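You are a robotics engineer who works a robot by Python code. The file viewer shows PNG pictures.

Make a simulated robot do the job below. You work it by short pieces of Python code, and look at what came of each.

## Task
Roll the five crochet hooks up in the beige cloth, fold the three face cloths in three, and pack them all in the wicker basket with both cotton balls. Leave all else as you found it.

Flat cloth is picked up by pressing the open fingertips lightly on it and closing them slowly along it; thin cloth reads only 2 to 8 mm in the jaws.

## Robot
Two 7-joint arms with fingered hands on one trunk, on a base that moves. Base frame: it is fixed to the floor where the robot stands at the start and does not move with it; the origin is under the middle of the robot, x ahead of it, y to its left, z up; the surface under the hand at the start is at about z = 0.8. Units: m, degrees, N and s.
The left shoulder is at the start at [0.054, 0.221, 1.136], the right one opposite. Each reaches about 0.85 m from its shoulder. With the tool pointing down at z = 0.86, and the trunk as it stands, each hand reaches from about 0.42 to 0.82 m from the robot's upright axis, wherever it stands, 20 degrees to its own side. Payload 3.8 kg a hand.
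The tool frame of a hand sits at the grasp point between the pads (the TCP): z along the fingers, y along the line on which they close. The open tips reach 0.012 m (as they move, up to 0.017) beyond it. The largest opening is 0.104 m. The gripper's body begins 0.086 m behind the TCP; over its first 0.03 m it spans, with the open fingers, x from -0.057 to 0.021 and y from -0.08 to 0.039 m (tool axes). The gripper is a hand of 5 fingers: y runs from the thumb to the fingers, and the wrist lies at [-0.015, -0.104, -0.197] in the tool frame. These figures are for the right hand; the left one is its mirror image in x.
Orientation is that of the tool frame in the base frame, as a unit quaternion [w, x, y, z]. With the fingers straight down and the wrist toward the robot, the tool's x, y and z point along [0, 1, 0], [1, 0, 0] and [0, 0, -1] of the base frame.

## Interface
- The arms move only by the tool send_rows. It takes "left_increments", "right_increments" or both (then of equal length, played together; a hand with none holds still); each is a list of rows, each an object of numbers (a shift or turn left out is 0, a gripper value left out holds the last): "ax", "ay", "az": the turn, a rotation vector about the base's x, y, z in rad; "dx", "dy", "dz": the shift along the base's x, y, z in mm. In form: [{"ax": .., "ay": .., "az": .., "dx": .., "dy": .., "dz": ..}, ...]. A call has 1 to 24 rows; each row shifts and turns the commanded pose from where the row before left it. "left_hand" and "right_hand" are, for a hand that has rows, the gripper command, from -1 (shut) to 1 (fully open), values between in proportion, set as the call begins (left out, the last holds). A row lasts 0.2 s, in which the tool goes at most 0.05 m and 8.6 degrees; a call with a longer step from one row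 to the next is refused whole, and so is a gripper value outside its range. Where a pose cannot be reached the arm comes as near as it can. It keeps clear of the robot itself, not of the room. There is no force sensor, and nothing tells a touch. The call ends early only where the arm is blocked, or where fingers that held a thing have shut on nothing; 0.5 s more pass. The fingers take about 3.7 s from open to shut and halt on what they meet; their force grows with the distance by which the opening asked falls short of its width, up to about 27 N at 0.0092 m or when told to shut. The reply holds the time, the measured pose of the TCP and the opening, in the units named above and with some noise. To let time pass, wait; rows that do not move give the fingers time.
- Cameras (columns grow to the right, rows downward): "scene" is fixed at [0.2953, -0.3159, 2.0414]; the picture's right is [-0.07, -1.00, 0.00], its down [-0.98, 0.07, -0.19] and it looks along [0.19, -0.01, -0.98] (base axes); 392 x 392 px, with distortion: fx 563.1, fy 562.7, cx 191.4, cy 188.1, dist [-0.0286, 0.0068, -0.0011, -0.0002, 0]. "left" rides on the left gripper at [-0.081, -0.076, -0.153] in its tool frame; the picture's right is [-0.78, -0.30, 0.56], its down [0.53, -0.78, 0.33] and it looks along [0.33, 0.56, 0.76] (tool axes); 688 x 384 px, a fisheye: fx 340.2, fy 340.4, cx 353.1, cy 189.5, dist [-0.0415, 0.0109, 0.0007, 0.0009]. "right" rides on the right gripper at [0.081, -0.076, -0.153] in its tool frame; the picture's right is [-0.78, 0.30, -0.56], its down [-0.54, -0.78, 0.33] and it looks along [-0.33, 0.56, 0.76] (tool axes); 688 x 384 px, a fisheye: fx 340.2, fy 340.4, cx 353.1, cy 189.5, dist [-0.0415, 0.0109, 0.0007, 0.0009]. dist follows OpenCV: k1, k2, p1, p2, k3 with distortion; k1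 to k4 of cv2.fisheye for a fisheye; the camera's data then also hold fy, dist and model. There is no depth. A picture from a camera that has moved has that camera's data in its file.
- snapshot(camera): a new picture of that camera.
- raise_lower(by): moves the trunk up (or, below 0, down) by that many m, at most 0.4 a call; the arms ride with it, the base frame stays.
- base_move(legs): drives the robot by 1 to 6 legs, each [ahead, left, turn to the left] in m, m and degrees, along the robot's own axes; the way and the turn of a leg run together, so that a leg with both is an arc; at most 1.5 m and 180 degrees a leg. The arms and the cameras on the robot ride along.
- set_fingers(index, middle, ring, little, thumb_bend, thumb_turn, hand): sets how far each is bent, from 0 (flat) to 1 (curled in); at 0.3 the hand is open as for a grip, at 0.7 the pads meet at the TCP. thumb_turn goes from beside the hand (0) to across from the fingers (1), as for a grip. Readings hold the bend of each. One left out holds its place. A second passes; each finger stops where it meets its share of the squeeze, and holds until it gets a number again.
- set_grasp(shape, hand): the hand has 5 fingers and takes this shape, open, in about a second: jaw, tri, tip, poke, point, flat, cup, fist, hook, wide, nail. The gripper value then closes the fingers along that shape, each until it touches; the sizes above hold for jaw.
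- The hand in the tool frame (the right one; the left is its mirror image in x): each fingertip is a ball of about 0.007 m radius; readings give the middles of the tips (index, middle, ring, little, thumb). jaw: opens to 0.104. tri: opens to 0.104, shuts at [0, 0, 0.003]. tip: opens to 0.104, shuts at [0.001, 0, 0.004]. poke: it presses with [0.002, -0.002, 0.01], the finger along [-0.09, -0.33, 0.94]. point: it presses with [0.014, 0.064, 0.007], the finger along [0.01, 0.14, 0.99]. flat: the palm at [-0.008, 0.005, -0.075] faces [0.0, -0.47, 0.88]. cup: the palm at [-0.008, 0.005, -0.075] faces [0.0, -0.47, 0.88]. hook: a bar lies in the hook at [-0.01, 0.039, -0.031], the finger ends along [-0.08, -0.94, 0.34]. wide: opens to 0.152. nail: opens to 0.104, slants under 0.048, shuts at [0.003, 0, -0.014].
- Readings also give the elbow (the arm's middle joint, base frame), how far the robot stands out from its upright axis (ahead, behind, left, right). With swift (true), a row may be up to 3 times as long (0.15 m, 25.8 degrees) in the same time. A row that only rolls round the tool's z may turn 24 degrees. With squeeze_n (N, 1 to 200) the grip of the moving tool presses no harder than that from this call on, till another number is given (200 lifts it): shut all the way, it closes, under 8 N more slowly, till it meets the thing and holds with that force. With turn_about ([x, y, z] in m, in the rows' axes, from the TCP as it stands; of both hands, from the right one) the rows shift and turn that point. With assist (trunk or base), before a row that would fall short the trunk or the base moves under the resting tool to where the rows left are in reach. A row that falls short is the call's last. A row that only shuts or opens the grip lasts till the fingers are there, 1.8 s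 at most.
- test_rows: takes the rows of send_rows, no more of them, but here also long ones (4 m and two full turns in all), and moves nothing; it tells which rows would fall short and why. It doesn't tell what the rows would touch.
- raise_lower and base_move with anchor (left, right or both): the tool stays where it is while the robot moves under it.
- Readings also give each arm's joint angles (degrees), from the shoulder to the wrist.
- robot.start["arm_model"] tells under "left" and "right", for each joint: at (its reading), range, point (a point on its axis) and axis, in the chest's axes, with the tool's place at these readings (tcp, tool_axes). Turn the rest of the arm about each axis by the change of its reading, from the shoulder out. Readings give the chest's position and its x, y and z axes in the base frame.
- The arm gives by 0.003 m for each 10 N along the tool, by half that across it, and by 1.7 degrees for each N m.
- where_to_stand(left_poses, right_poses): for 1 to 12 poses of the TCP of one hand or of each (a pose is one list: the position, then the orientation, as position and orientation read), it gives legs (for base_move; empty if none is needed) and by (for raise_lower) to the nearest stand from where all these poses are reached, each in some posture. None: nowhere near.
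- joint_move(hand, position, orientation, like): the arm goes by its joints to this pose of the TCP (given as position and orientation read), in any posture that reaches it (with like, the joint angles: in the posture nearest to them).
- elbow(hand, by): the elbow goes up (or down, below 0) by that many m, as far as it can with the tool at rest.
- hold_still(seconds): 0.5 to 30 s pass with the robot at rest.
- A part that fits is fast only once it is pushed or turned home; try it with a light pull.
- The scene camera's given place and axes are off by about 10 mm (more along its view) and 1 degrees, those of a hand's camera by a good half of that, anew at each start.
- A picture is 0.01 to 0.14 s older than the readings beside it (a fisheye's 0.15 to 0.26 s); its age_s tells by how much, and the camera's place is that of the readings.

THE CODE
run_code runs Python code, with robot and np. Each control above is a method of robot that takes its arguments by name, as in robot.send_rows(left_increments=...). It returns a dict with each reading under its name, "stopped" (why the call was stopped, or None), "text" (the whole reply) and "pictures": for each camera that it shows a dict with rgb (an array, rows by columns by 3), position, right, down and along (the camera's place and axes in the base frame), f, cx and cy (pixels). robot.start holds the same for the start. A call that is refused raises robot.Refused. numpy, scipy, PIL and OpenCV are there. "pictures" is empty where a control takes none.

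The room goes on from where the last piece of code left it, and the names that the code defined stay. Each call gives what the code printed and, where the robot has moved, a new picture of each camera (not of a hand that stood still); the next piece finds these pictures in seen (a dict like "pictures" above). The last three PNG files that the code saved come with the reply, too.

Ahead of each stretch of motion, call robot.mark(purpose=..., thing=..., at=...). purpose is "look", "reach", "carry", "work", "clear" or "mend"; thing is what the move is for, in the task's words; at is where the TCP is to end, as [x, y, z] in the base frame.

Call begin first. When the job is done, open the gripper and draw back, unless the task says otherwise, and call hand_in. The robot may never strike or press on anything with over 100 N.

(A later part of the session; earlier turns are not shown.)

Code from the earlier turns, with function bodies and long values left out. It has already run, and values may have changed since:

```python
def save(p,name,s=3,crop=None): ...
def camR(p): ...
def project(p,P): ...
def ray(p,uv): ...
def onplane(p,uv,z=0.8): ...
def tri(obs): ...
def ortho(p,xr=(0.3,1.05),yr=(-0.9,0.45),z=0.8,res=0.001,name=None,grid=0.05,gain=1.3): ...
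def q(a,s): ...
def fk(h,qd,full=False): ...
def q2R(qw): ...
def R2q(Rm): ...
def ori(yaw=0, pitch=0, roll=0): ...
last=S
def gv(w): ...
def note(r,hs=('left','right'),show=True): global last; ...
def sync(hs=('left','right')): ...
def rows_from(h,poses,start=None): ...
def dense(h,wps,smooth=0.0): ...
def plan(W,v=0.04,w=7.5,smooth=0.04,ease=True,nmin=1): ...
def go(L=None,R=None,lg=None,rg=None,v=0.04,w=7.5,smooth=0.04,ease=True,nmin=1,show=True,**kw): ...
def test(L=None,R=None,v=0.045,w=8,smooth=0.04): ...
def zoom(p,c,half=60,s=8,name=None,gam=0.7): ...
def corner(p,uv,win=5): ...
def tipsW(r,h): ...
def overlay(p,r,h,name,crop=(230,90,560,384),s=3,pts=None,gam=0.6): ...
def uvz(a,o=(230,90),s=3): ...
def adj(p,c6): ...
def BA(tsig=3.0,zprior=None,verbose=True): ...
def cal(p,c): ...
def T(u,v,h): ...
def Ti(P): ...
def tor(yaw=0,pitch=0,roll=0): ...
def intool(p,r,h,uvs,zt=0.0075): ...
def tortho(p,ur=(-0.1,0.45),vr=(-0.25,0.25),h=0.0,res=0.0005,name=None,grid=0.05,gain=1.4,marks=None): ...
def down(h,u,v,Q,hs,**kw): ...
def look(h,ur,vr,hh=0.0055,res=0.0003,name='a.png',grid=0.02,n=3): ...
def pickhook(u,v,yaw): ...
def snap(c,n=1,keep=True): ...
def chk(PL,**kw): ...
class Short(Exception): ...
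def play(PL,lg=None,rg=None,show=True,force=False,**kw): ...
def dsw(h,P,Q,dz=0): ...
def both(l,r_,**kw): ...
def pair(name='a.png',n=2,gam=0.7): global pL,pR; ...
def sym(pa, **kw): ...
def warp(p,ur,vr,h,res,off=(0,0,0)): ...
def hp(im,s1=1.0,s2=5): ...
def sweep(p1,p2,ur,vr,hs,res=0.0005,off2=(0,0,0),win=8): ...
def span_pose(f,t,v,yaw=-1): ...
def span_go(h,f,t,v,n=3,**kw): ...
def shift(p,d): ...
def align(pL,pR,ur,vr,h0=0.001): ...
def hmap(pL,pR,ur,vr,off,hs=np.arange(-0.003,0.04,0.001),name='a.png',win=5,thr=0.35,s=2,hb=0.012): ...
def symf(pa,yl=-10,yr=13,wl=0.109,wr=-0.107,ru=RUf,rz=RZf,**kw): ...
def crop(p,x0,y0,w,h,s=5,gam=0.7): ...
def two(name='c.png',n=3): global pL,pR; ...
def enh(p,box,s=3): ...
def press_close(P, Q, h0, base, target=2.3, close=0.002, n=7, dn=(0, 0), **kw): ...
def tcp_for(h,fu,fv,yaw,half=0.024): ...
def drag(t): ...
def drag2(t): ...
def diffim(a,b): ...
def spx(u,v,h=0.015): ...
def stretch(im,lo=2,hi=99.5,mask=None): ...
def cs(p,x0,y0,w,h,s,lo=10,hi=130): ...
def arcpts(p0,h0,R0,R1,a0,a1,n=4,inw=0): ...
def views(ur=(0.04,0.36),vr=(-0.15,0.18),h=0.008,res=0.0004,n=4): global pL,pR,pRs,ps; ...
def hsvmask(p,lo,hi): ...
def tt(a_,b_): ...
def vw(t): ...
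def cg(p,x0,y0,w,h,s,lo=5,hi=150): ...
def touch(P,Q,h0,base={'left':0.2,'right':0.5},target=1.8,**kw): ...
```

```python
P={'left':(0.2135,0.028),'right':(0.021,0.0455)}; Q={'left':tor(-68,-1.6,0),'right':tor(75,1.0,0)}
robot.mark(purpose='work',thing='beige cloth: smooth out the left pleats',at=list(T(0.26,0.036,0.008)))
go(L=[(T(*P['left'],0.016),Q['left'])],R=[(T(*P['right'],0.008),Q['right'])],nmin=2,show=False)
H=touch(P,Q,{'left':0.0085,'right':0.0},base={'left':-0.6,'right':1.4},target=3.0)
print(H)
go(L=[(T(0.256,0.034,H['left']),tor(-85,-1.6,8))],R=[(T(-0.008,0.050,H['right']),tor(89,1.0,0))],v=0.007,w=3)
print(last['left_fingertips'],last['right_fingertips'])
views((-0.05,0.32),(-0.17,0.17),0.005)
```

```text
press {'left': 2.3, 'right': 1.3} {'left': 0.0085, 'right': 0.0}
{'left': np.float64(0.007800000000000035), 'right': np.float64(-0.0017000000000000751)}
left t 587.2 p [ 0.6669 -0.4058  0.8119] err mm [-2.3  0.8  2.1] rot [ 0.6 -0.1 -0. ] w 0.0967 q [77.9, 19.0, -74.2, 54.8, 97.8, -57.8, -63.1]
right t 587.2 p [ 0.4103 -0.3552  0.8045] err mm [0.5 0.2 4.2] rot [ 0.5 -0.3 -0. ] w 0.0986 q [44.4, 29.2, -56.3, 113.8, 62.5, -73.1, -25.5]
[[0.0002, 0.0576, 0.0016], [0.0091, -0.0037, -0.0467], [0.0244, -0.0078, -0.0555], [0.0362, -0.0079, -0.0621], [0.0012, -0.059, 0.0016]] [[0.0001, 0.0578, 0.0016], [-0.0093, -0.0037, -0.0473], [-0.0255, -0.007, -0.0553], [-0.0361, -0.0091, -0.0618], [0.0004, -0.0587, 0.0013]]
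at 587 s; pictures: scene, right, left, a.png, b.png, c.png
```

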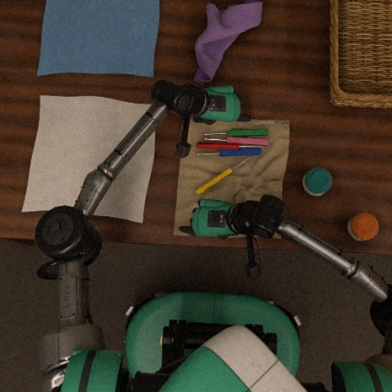

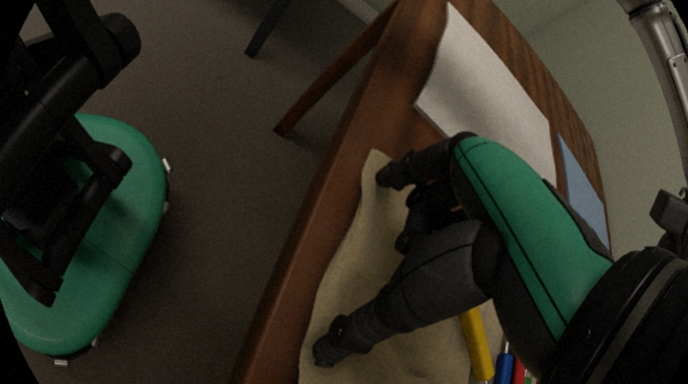

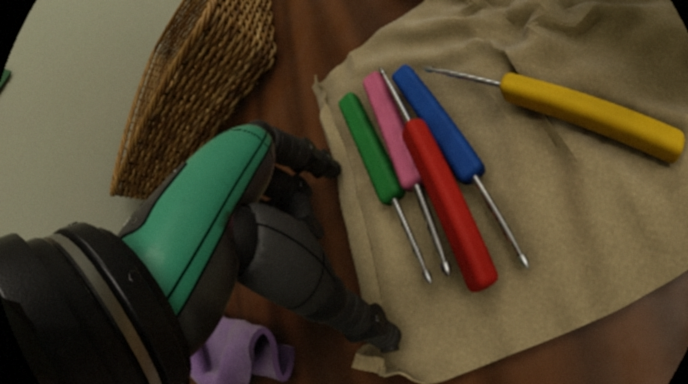

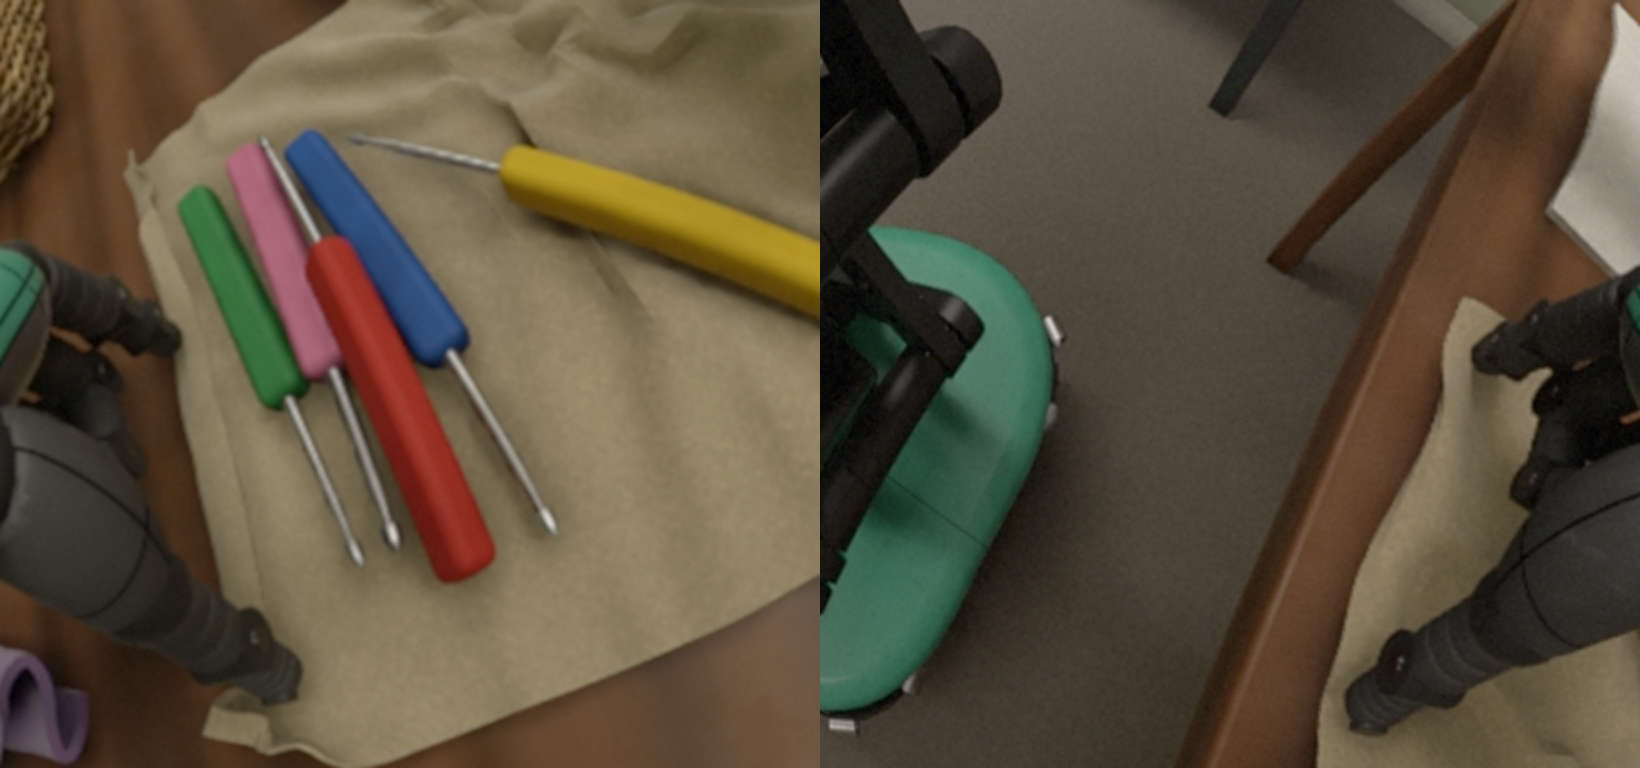

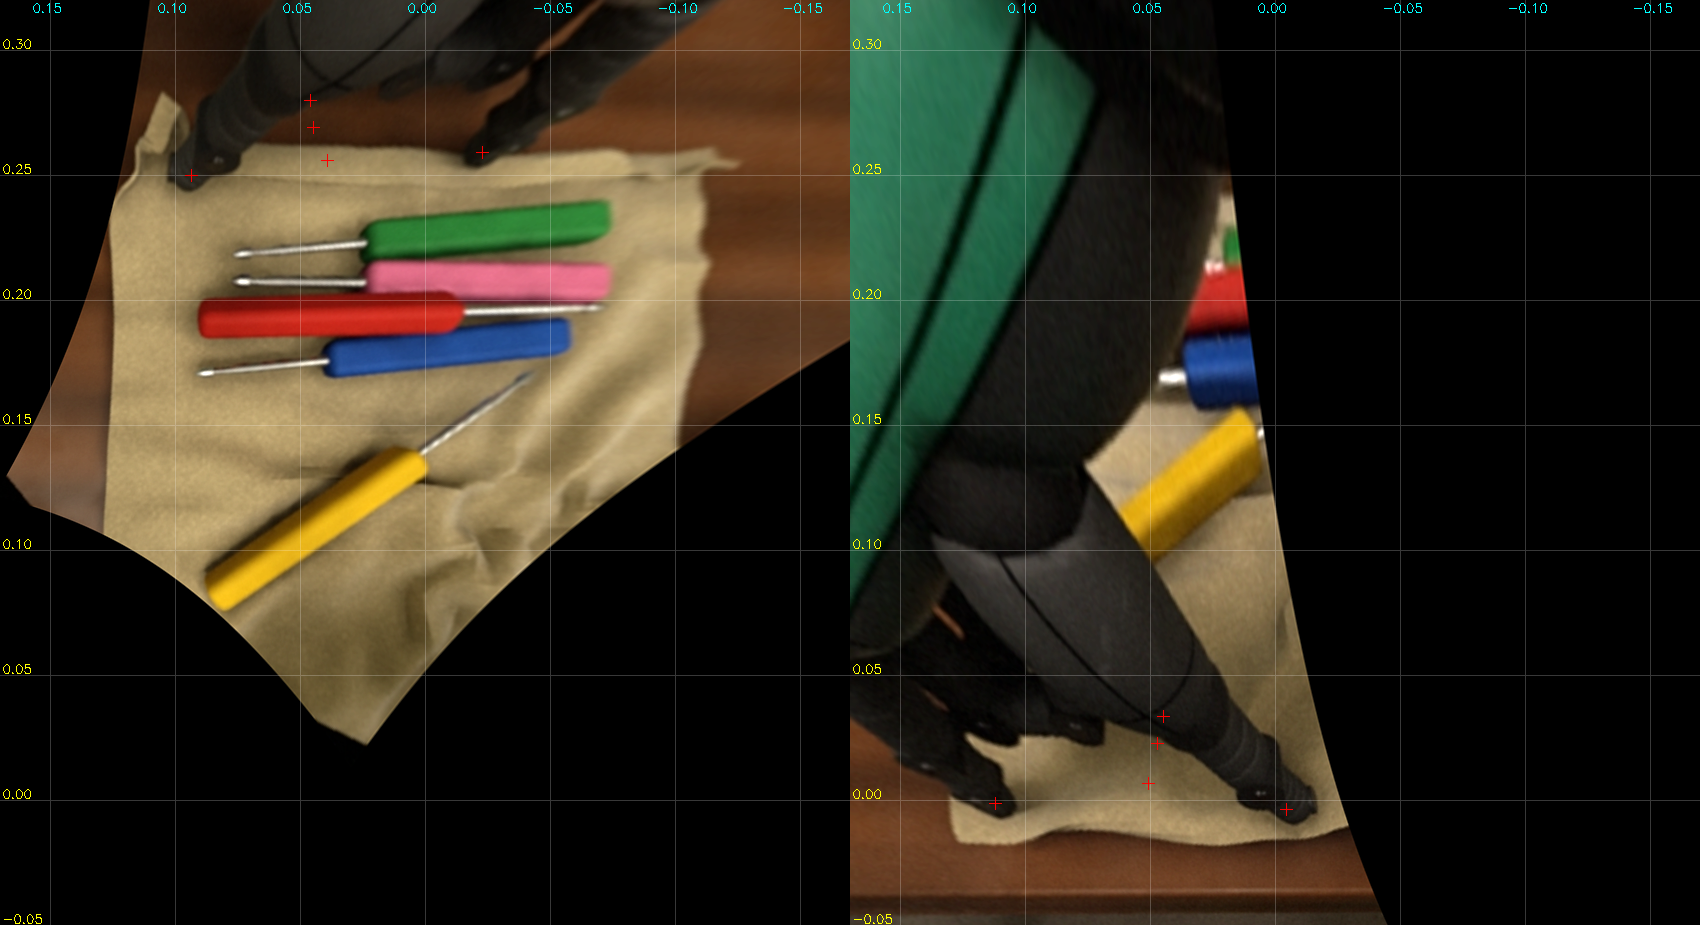

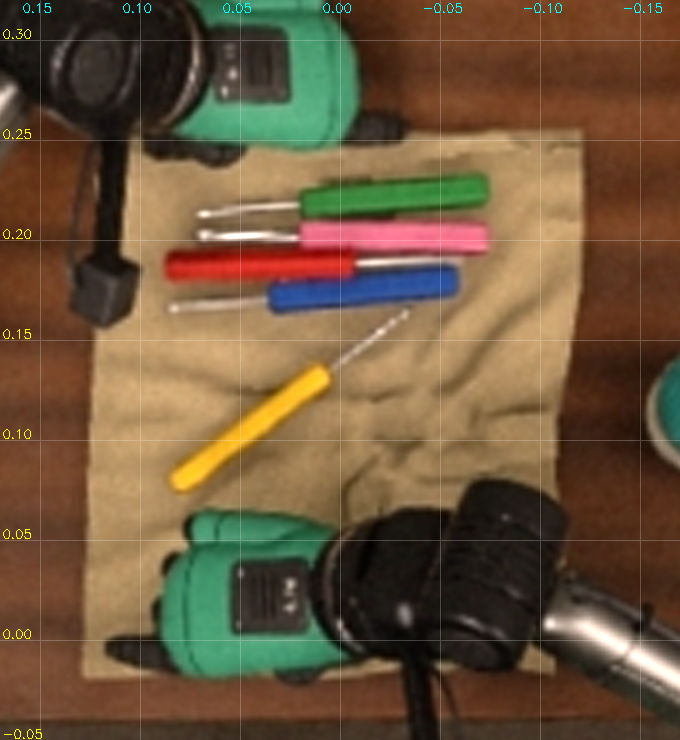

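```python
robot.mark(purpose='clear',thing='beige cloth',at=list(T(0.25,0.05,0.06)))
go(L=[(T(0.252,0.036,0.04),tor(-83,0,6)),(T(0.235,0.13,0.07),tor(-45,0,0)),(T(0.225,0.21,0.07),tor(-10,0,0))],
   R=[(T(-0.005,0.05,0.03),tor(88,0,0)),(T(0.04,0.045,0.055),tor(66,0,0)),(T(0.085,0.041,0.06),tor(45,0,0))],v=0.04,w=8,smooth=0.02,show=False)
for h in ('right','left'):
    r=robot.set_grasp(shape='jaw',hand=h); note(r,(h,),False)
robot.mark(purpose='reach',thing='yellow crochet hook',at=list(T(0.105,0.041,0.01)))
go(R=[(T(0.104,0.041,0.036),tor(36,0,0))],L=[(T(0.228,0.21,0.06),tor(0,0,0))],lg=gv(0.036),rg=gv(0.028),nmin=6)
views((-0.05,0.32),(-0.17,0.17),0.009)
```

```text
left t 593.7 p [ 0.6643 -0.2264  0.861 ] err mm [-0.8  2.  -1. ] rot [ 0.1  0.2 -0.2] w 0.0348 q [82.3, 51.3, -81.8, 97.8, 50.0, -62.7, 54.2]
right t 593.7 p [ 0.5192 -0.379   0.8388] err mm [-0.4  0.3  0.8] rot [0.2 0.1 0. ] w 0.0275 q [47.5, 22.3, -52.6, 109.6, 31.6, -78.5, 24.7]
at 594 s; pictures: scene, right, left, a.png, b.png, c.png
```

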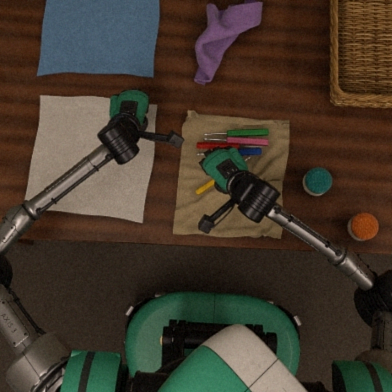

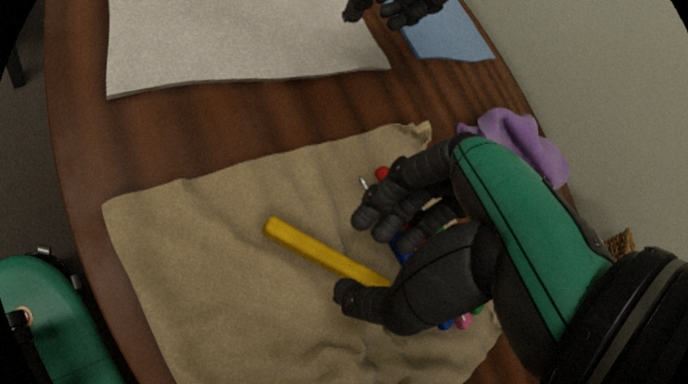

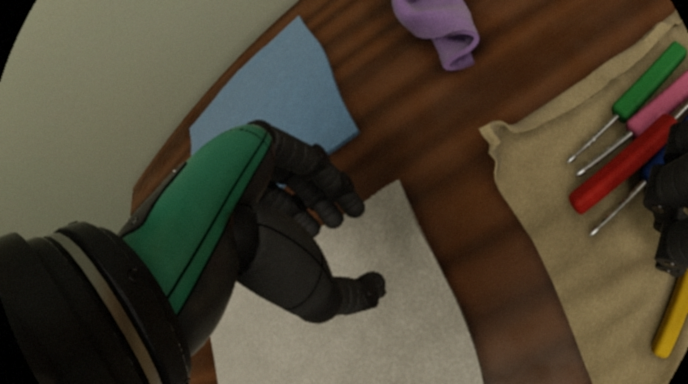

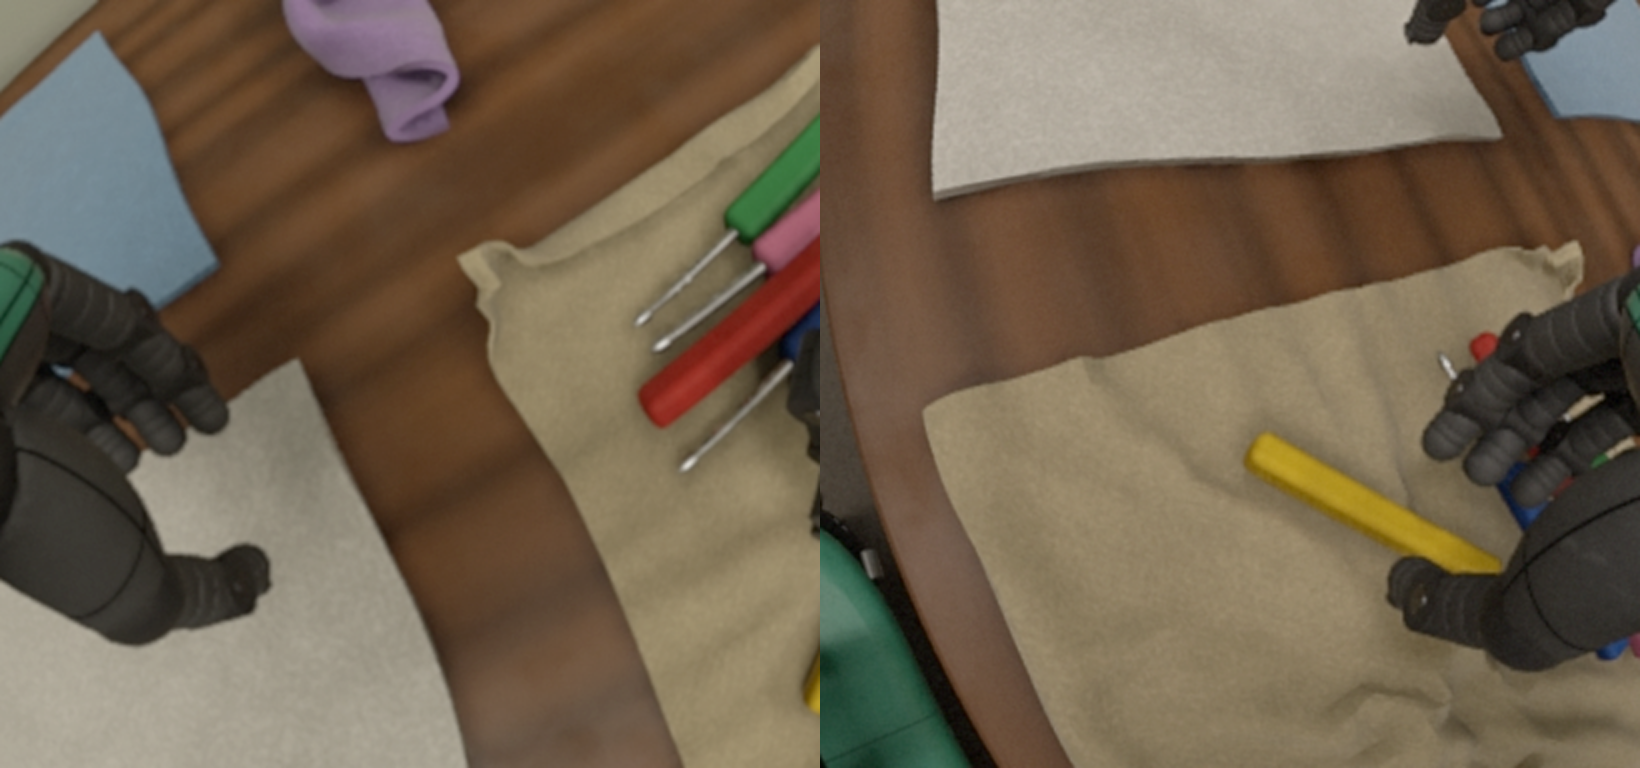

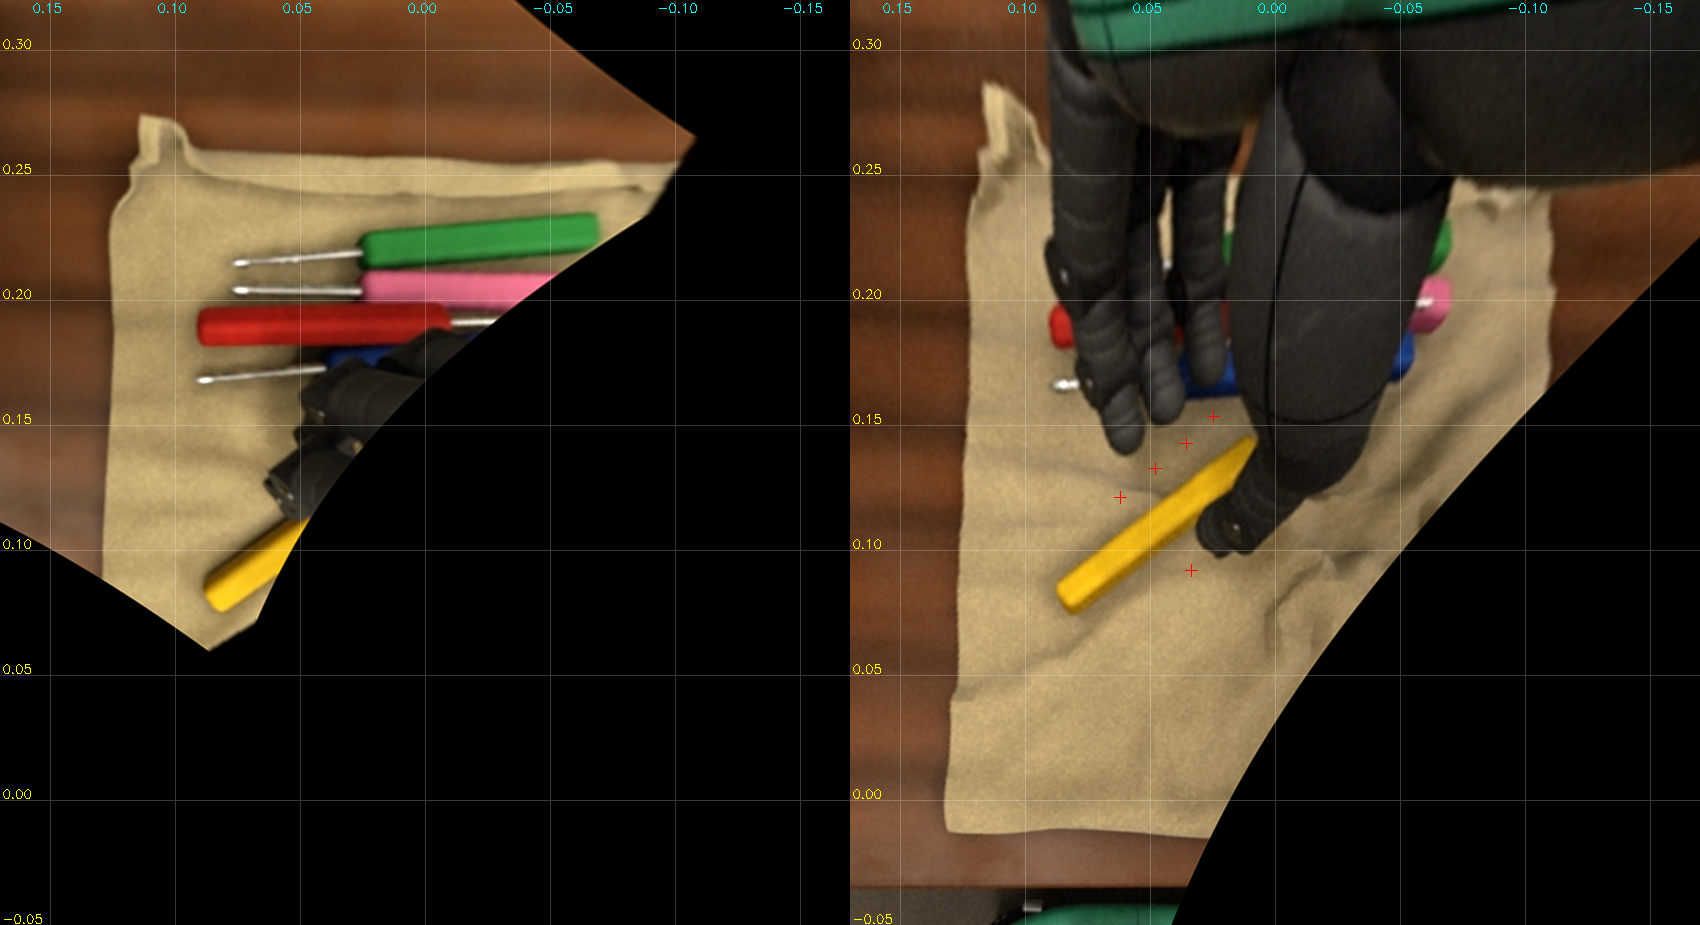

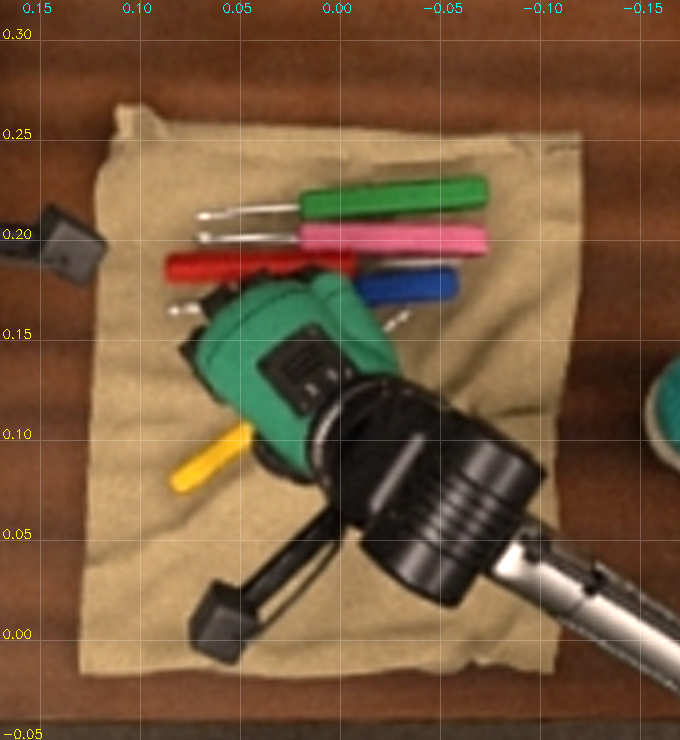

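```python
Qk=tor(36,0,0); pk=(0.1035,0.041)
go(R=[(T(*pk,0.0062),Qk)],nmin=3,show=False)
play({'right':[(T(*pk,0.0062),Qk)]*5},rg=-1,squeeze_n=6.5)
print(last['right_fingertips'])
robot.mark(purpose='carry',thing='yellow crochet hook',at=list(T(0.147,0.029,0.016)))
go(R=[(T(0.105,0.041,0.03),tor(34,0,0)),(T(0.135,0.032,0.032),tor(10,0,0)),(T(0.147,0.029,0.016),tor(2,0,0))],v=0.02,smooth=0.015)
views((-0.05,0.32),(-0.17,0.17),0.009)
```

```text
right t 596.9 p [ 0.5191 -0.3791  0.8093] err mm [0.  0.1 1.1] rot [0.2 0.1 0.1] w 0.0038 q [45.1, 22.7, -53.9, 107.5, 29.6, -74.4, 24.1]
[[0.0066, 0.0081, 0.0053], [-0.0103, 0.007, 0.0027], [-0.0283, 0.0024, 0.0009], [-0.0429, 0.0026, -0.0124], [0.0012, -0.0147, 0.003]]
right t 598.9 p [ 0.561  -0.3977  0.8187] err mm [ 0.4 -0.7  0.7] rot [-0.1  0.1 -0.1] w 0.0038 q [46.7, 12.8, -53.0, 99.9, 9.3, -89.3, 51.8]
at 599 s; pictures: scene, right, a.png, b.png, c.png
```

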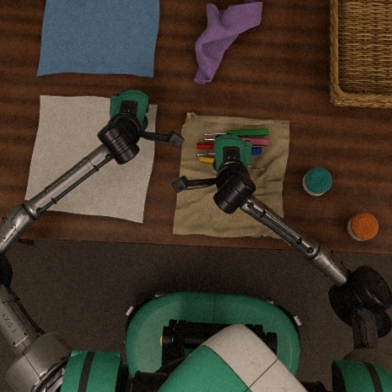

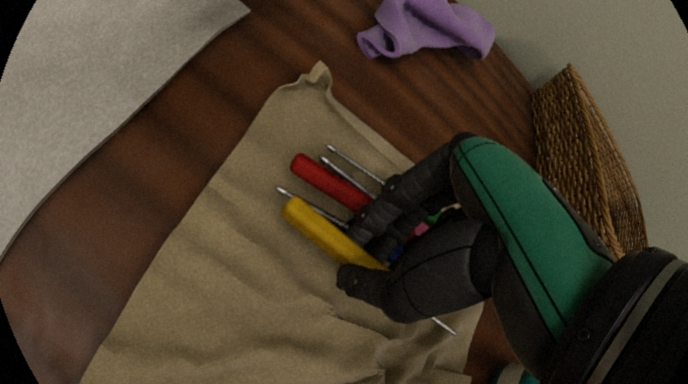

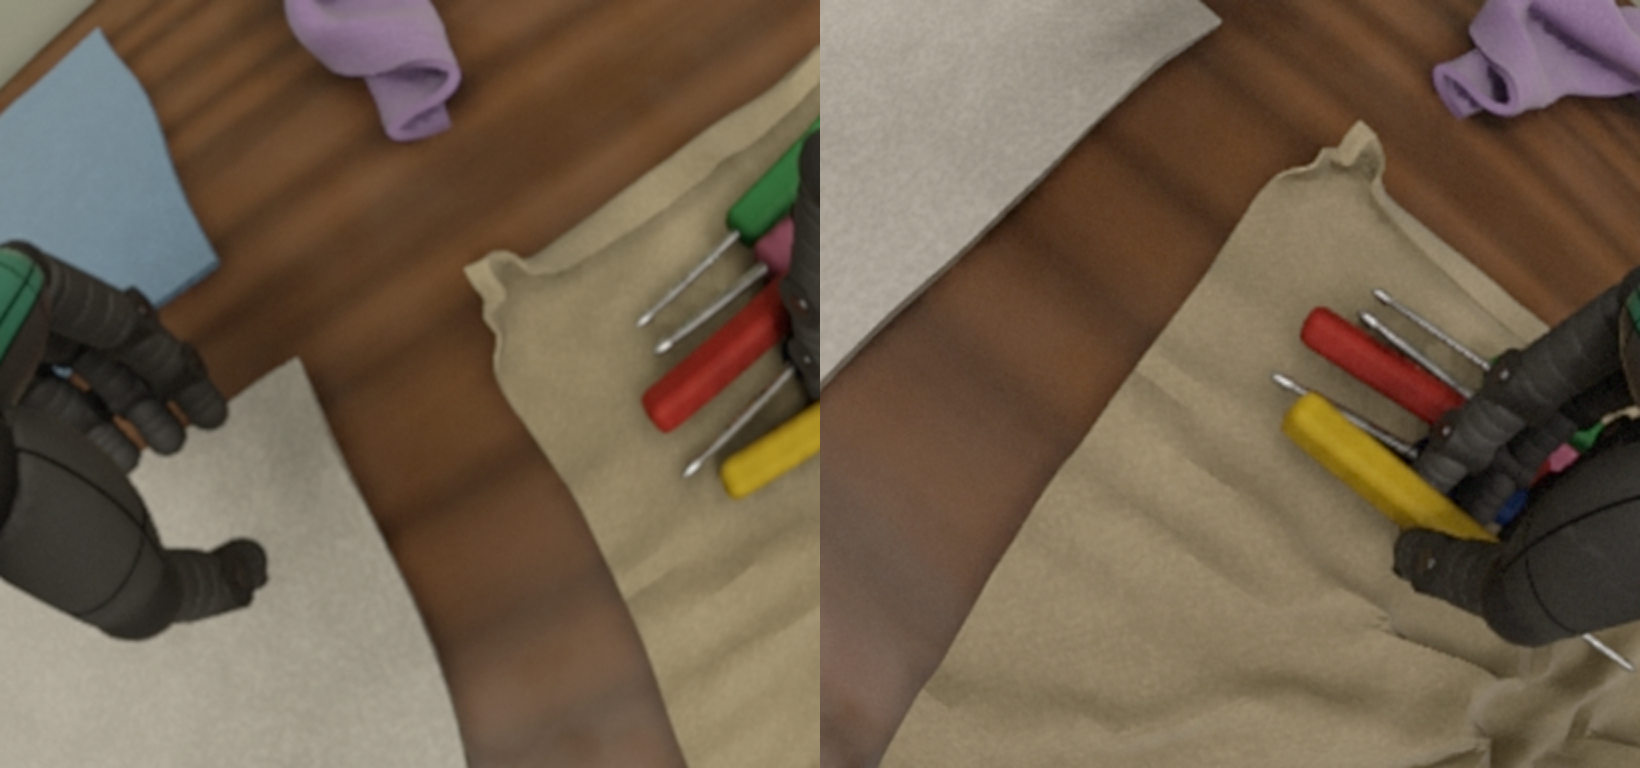

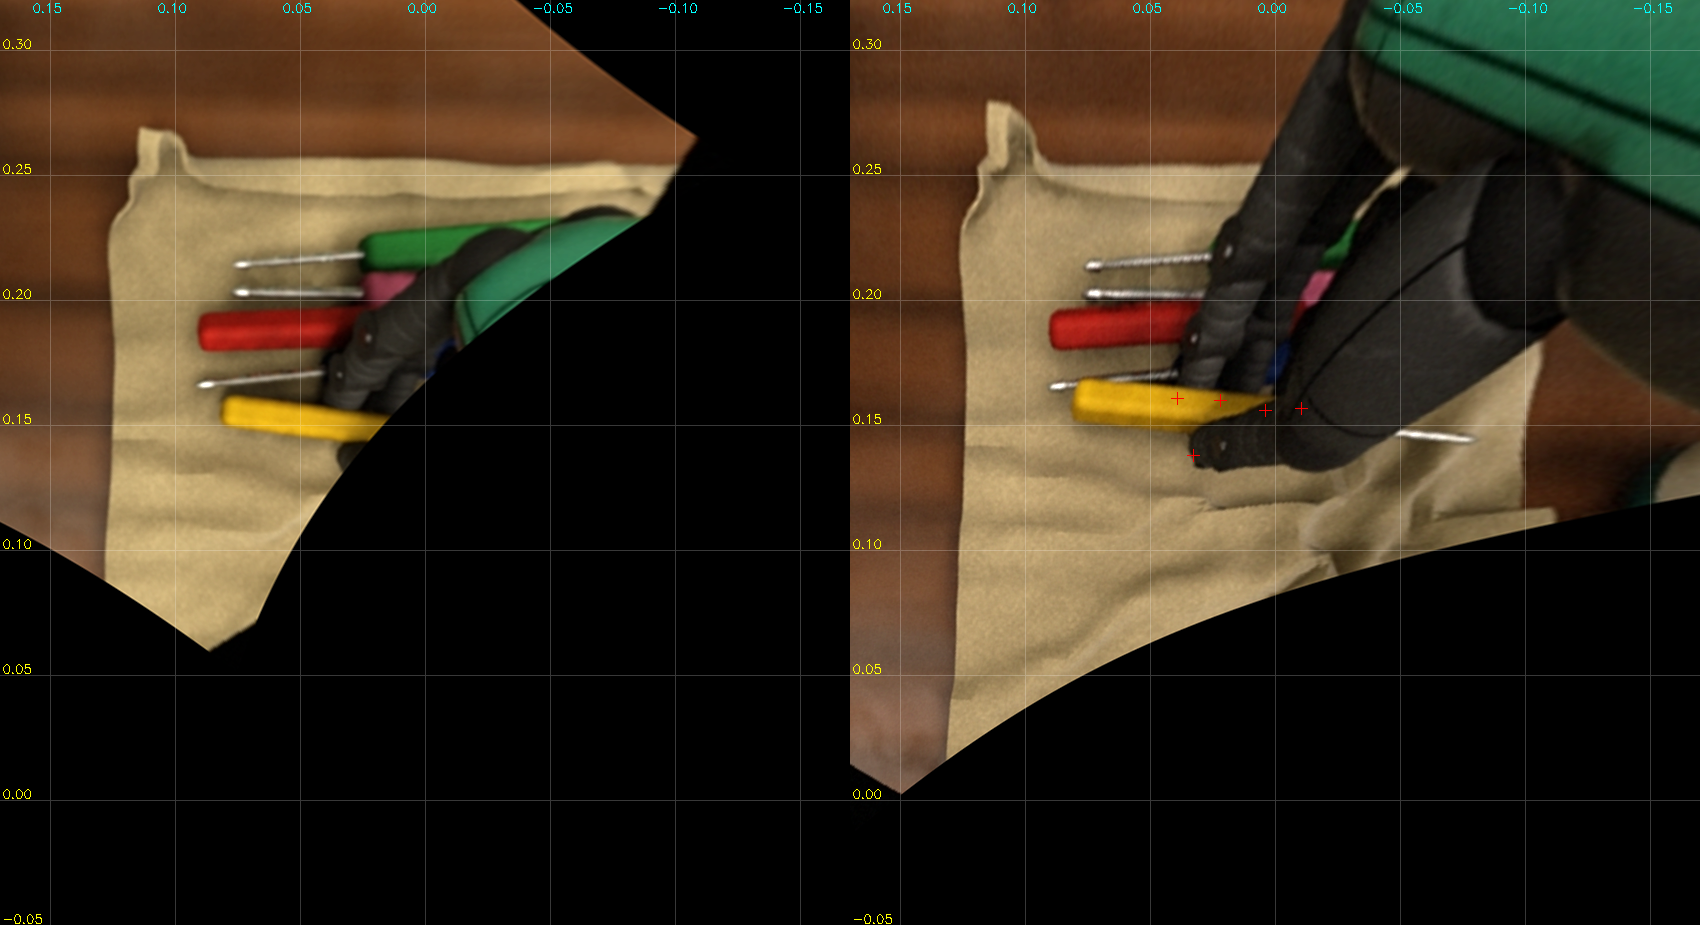

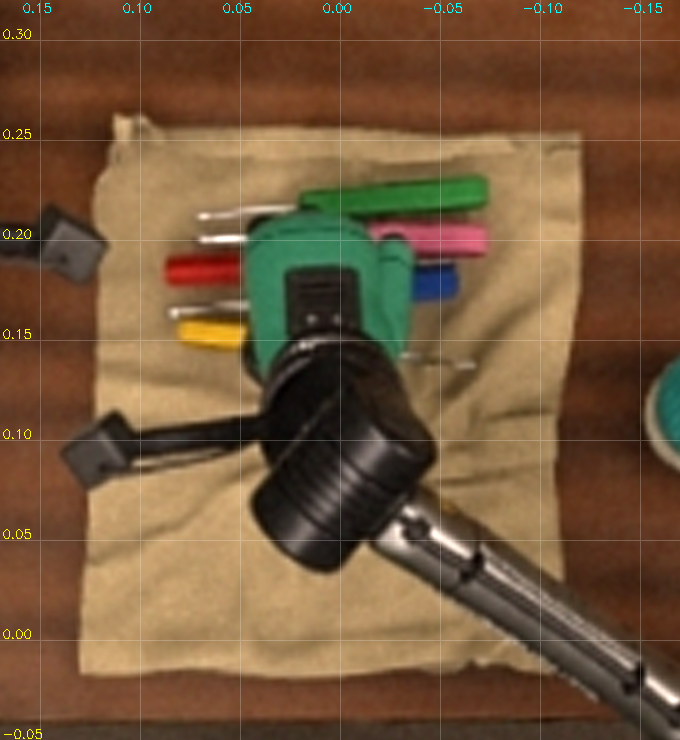

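```python
Qk=tor(10,0,0)
go(R=[(T(0.151,0.029,0.014),Qk)],nmin=2,show=False)
play({'right':[(T(0.151,0.029,0.014),Qk)]*3+[(T(0.151,0.029,0.024),Qk)]},rg=gv(0.022),squeeze_n=200,show=False)
robot.mark(purpose='reach',thing='beige cloth, far corners',at=list(T(0.24,-0.098,0.03)))
QA={'left':tor(0,-2,0),'right':tor(0,-2,0)}
go(R=[(T(0.153,0.026,0.05),tor(8,0,0)),(T(0.215,-0.07,0.055),tor(2,-1,0)),(T(0.237,-0.099,0.032),QA['right'])],
   L=[(T(0.23,0.205,0.06),tor(0,0,0)),(T(0.243,0.14,0.06),tor(0,-1,0)),(T(0.25,0.102,0.042),QA['left'])],rg=gv(0.028),v=0.035,smooth=0.02)
views((0.05,0.32),(-0.17,0.17),0.004)
```

```text
left t 603.9 p [ 0.672  -0.3369  0.8431] err mm [-0.4  1.5 -0.9] rot [0.5 0.2 0. ] w 0.0351 q [81.8, 33.2, -83.9, 88.3, 41.7, -66.2, 63.3]
right t 603.9 p [ 0.6332 -0.5364  0.8355] err mm [ 0.6 -0.5  1.5] rot [ 0.2  0.1 -0. ] w 0.0265 q [49.9, 23.6, -41.7, 92.2, 19.6, -78.3, 39.5]
at 604 s; pictures: scene, right, left, a.png, b.png, c.png
```

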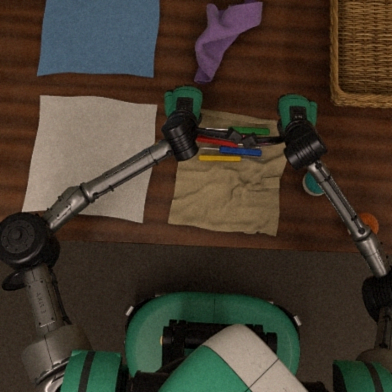

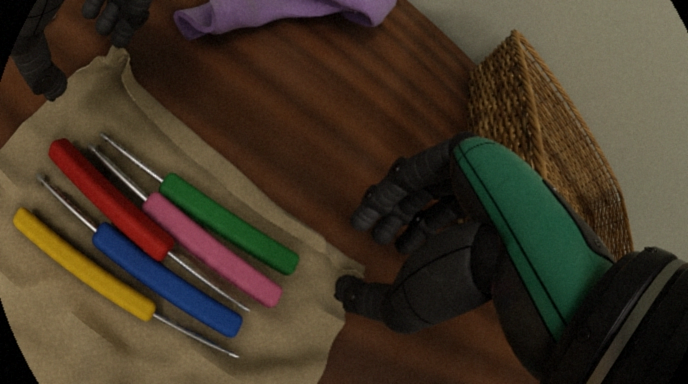

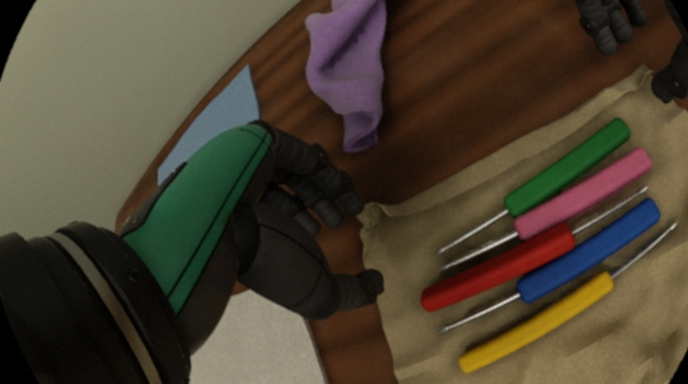

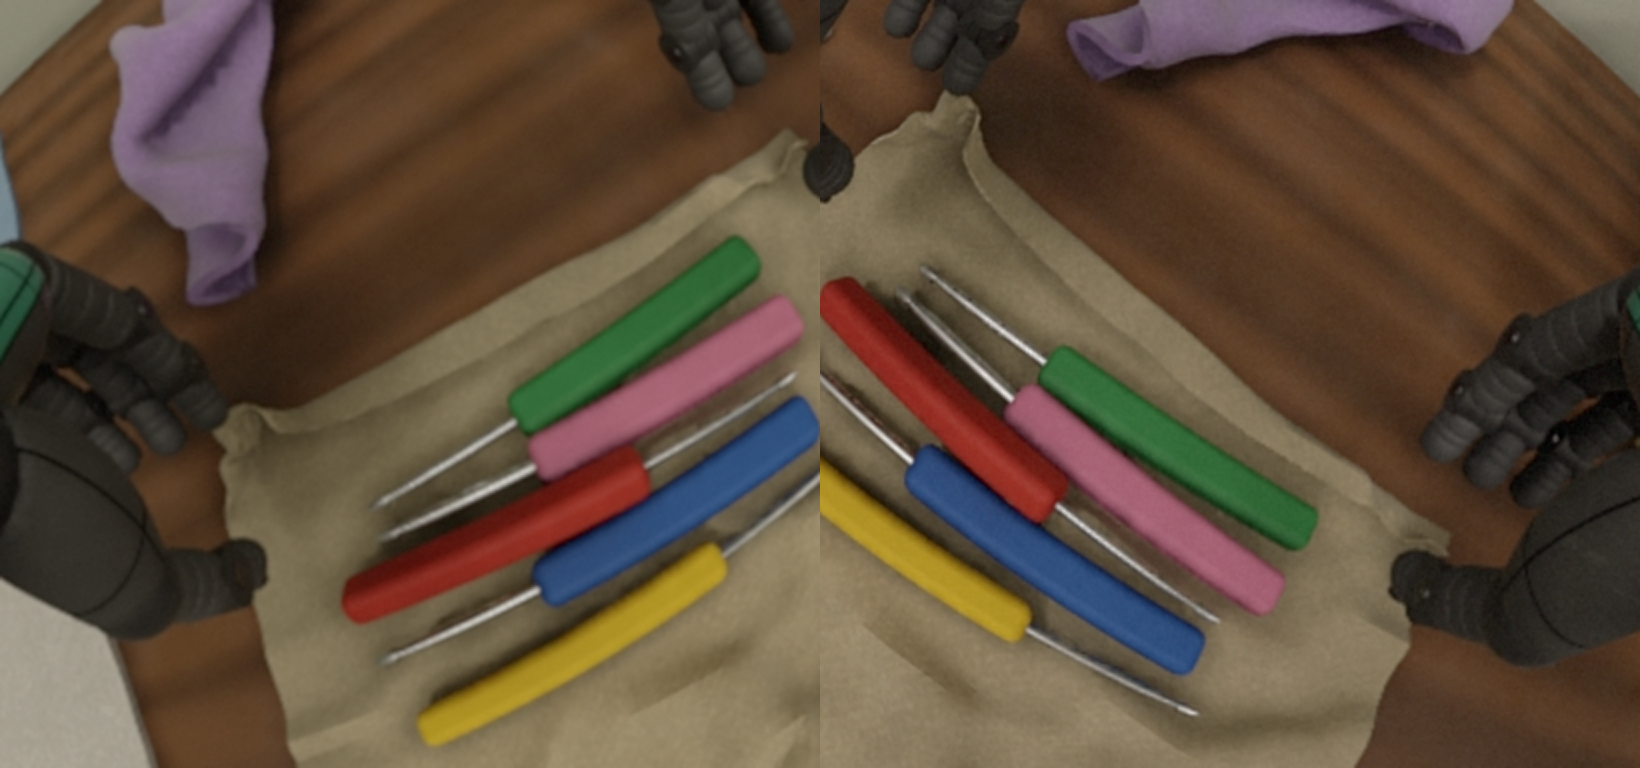

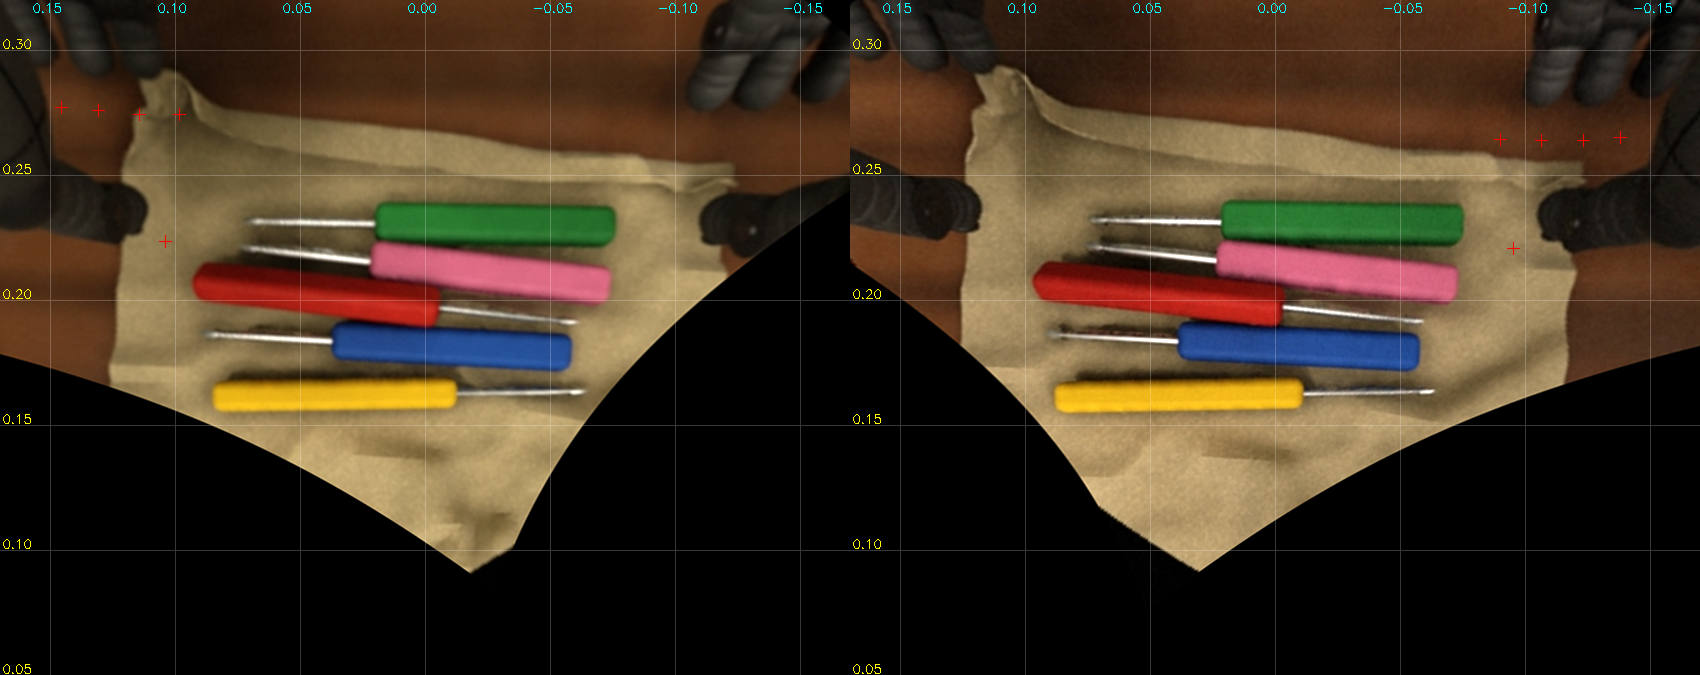

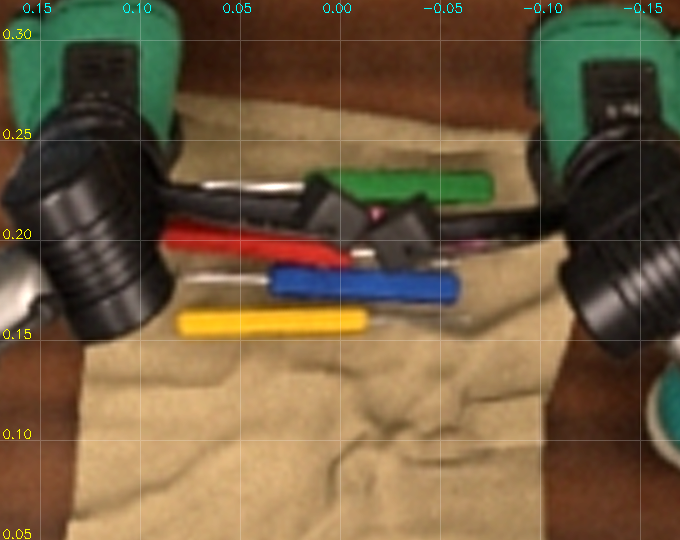

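```python
P={'left':(0.272,0.097),'right':(0.241,-0.0995)}; Q={'left':tor(-18,-2,0),'right':tor(12,-2,0)}
robot.mark(purpose='reach',thing='beige cloth, far corners',at=list(T(*P['left'],0.01)))
go(L=[(T(*P['left'],0.036),Q['left']),(T(*P['left'],0.018),Q['left'])],R=[(T(*P['right'],0.026),Q['right']),(T(*P['right'],0.008),Q['right'])],smooth=0.01,v=0.02,show=False)
press_close(P,Q,{'left':0.0105,'right':0.0},{'left':-0.9,'right':1.3},target=2.3,close=0.002)
views((0.05,0.32),(-0.17,0.17),0.004)
```

```text
press {'left': np.float64(3.7), 'right': np.float64(2.6)} {'left': 0.0105, 'right': 0.0}
left t 607.9 p [ 0.692  -0.3462  0.8156] err mm [-1.5  0.1  1.7] rot [0.2 0.2 0.1] w 0.0 q [80.9, 31.9, -85.2, 78.6, 52.5, -50.1, 39.2]
right t 607.9 p [ 0.6366 -0.5364  0.8056] err mm [0.1 0.5 3.3] rot [0.1 0.1 0.2] w 0.0 q [49.1, 26.0, -42.9, 88.3, 27.8, -67.9, 27.1]
left [[-0.0061, 0.0026, 0.005], [0.0107, 0.0005, 0.0025], [0.0285, -0.0012, 0.0002], [0.042, 0.0014, -0.0124], [0.0011, -0.0125, 0.0029]]
right [[0.0059, 0.0024, 0.0042], [-0.0129, 0.0014, 0.005], [-0.028, -0.0003, 0.0001], [-0.0428, 0.002, -0.0115], [-0.0005, -0.0034, 0.0032]]
at 609 s; pictures: scene, right, left, a.png, b.png, c.png
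```

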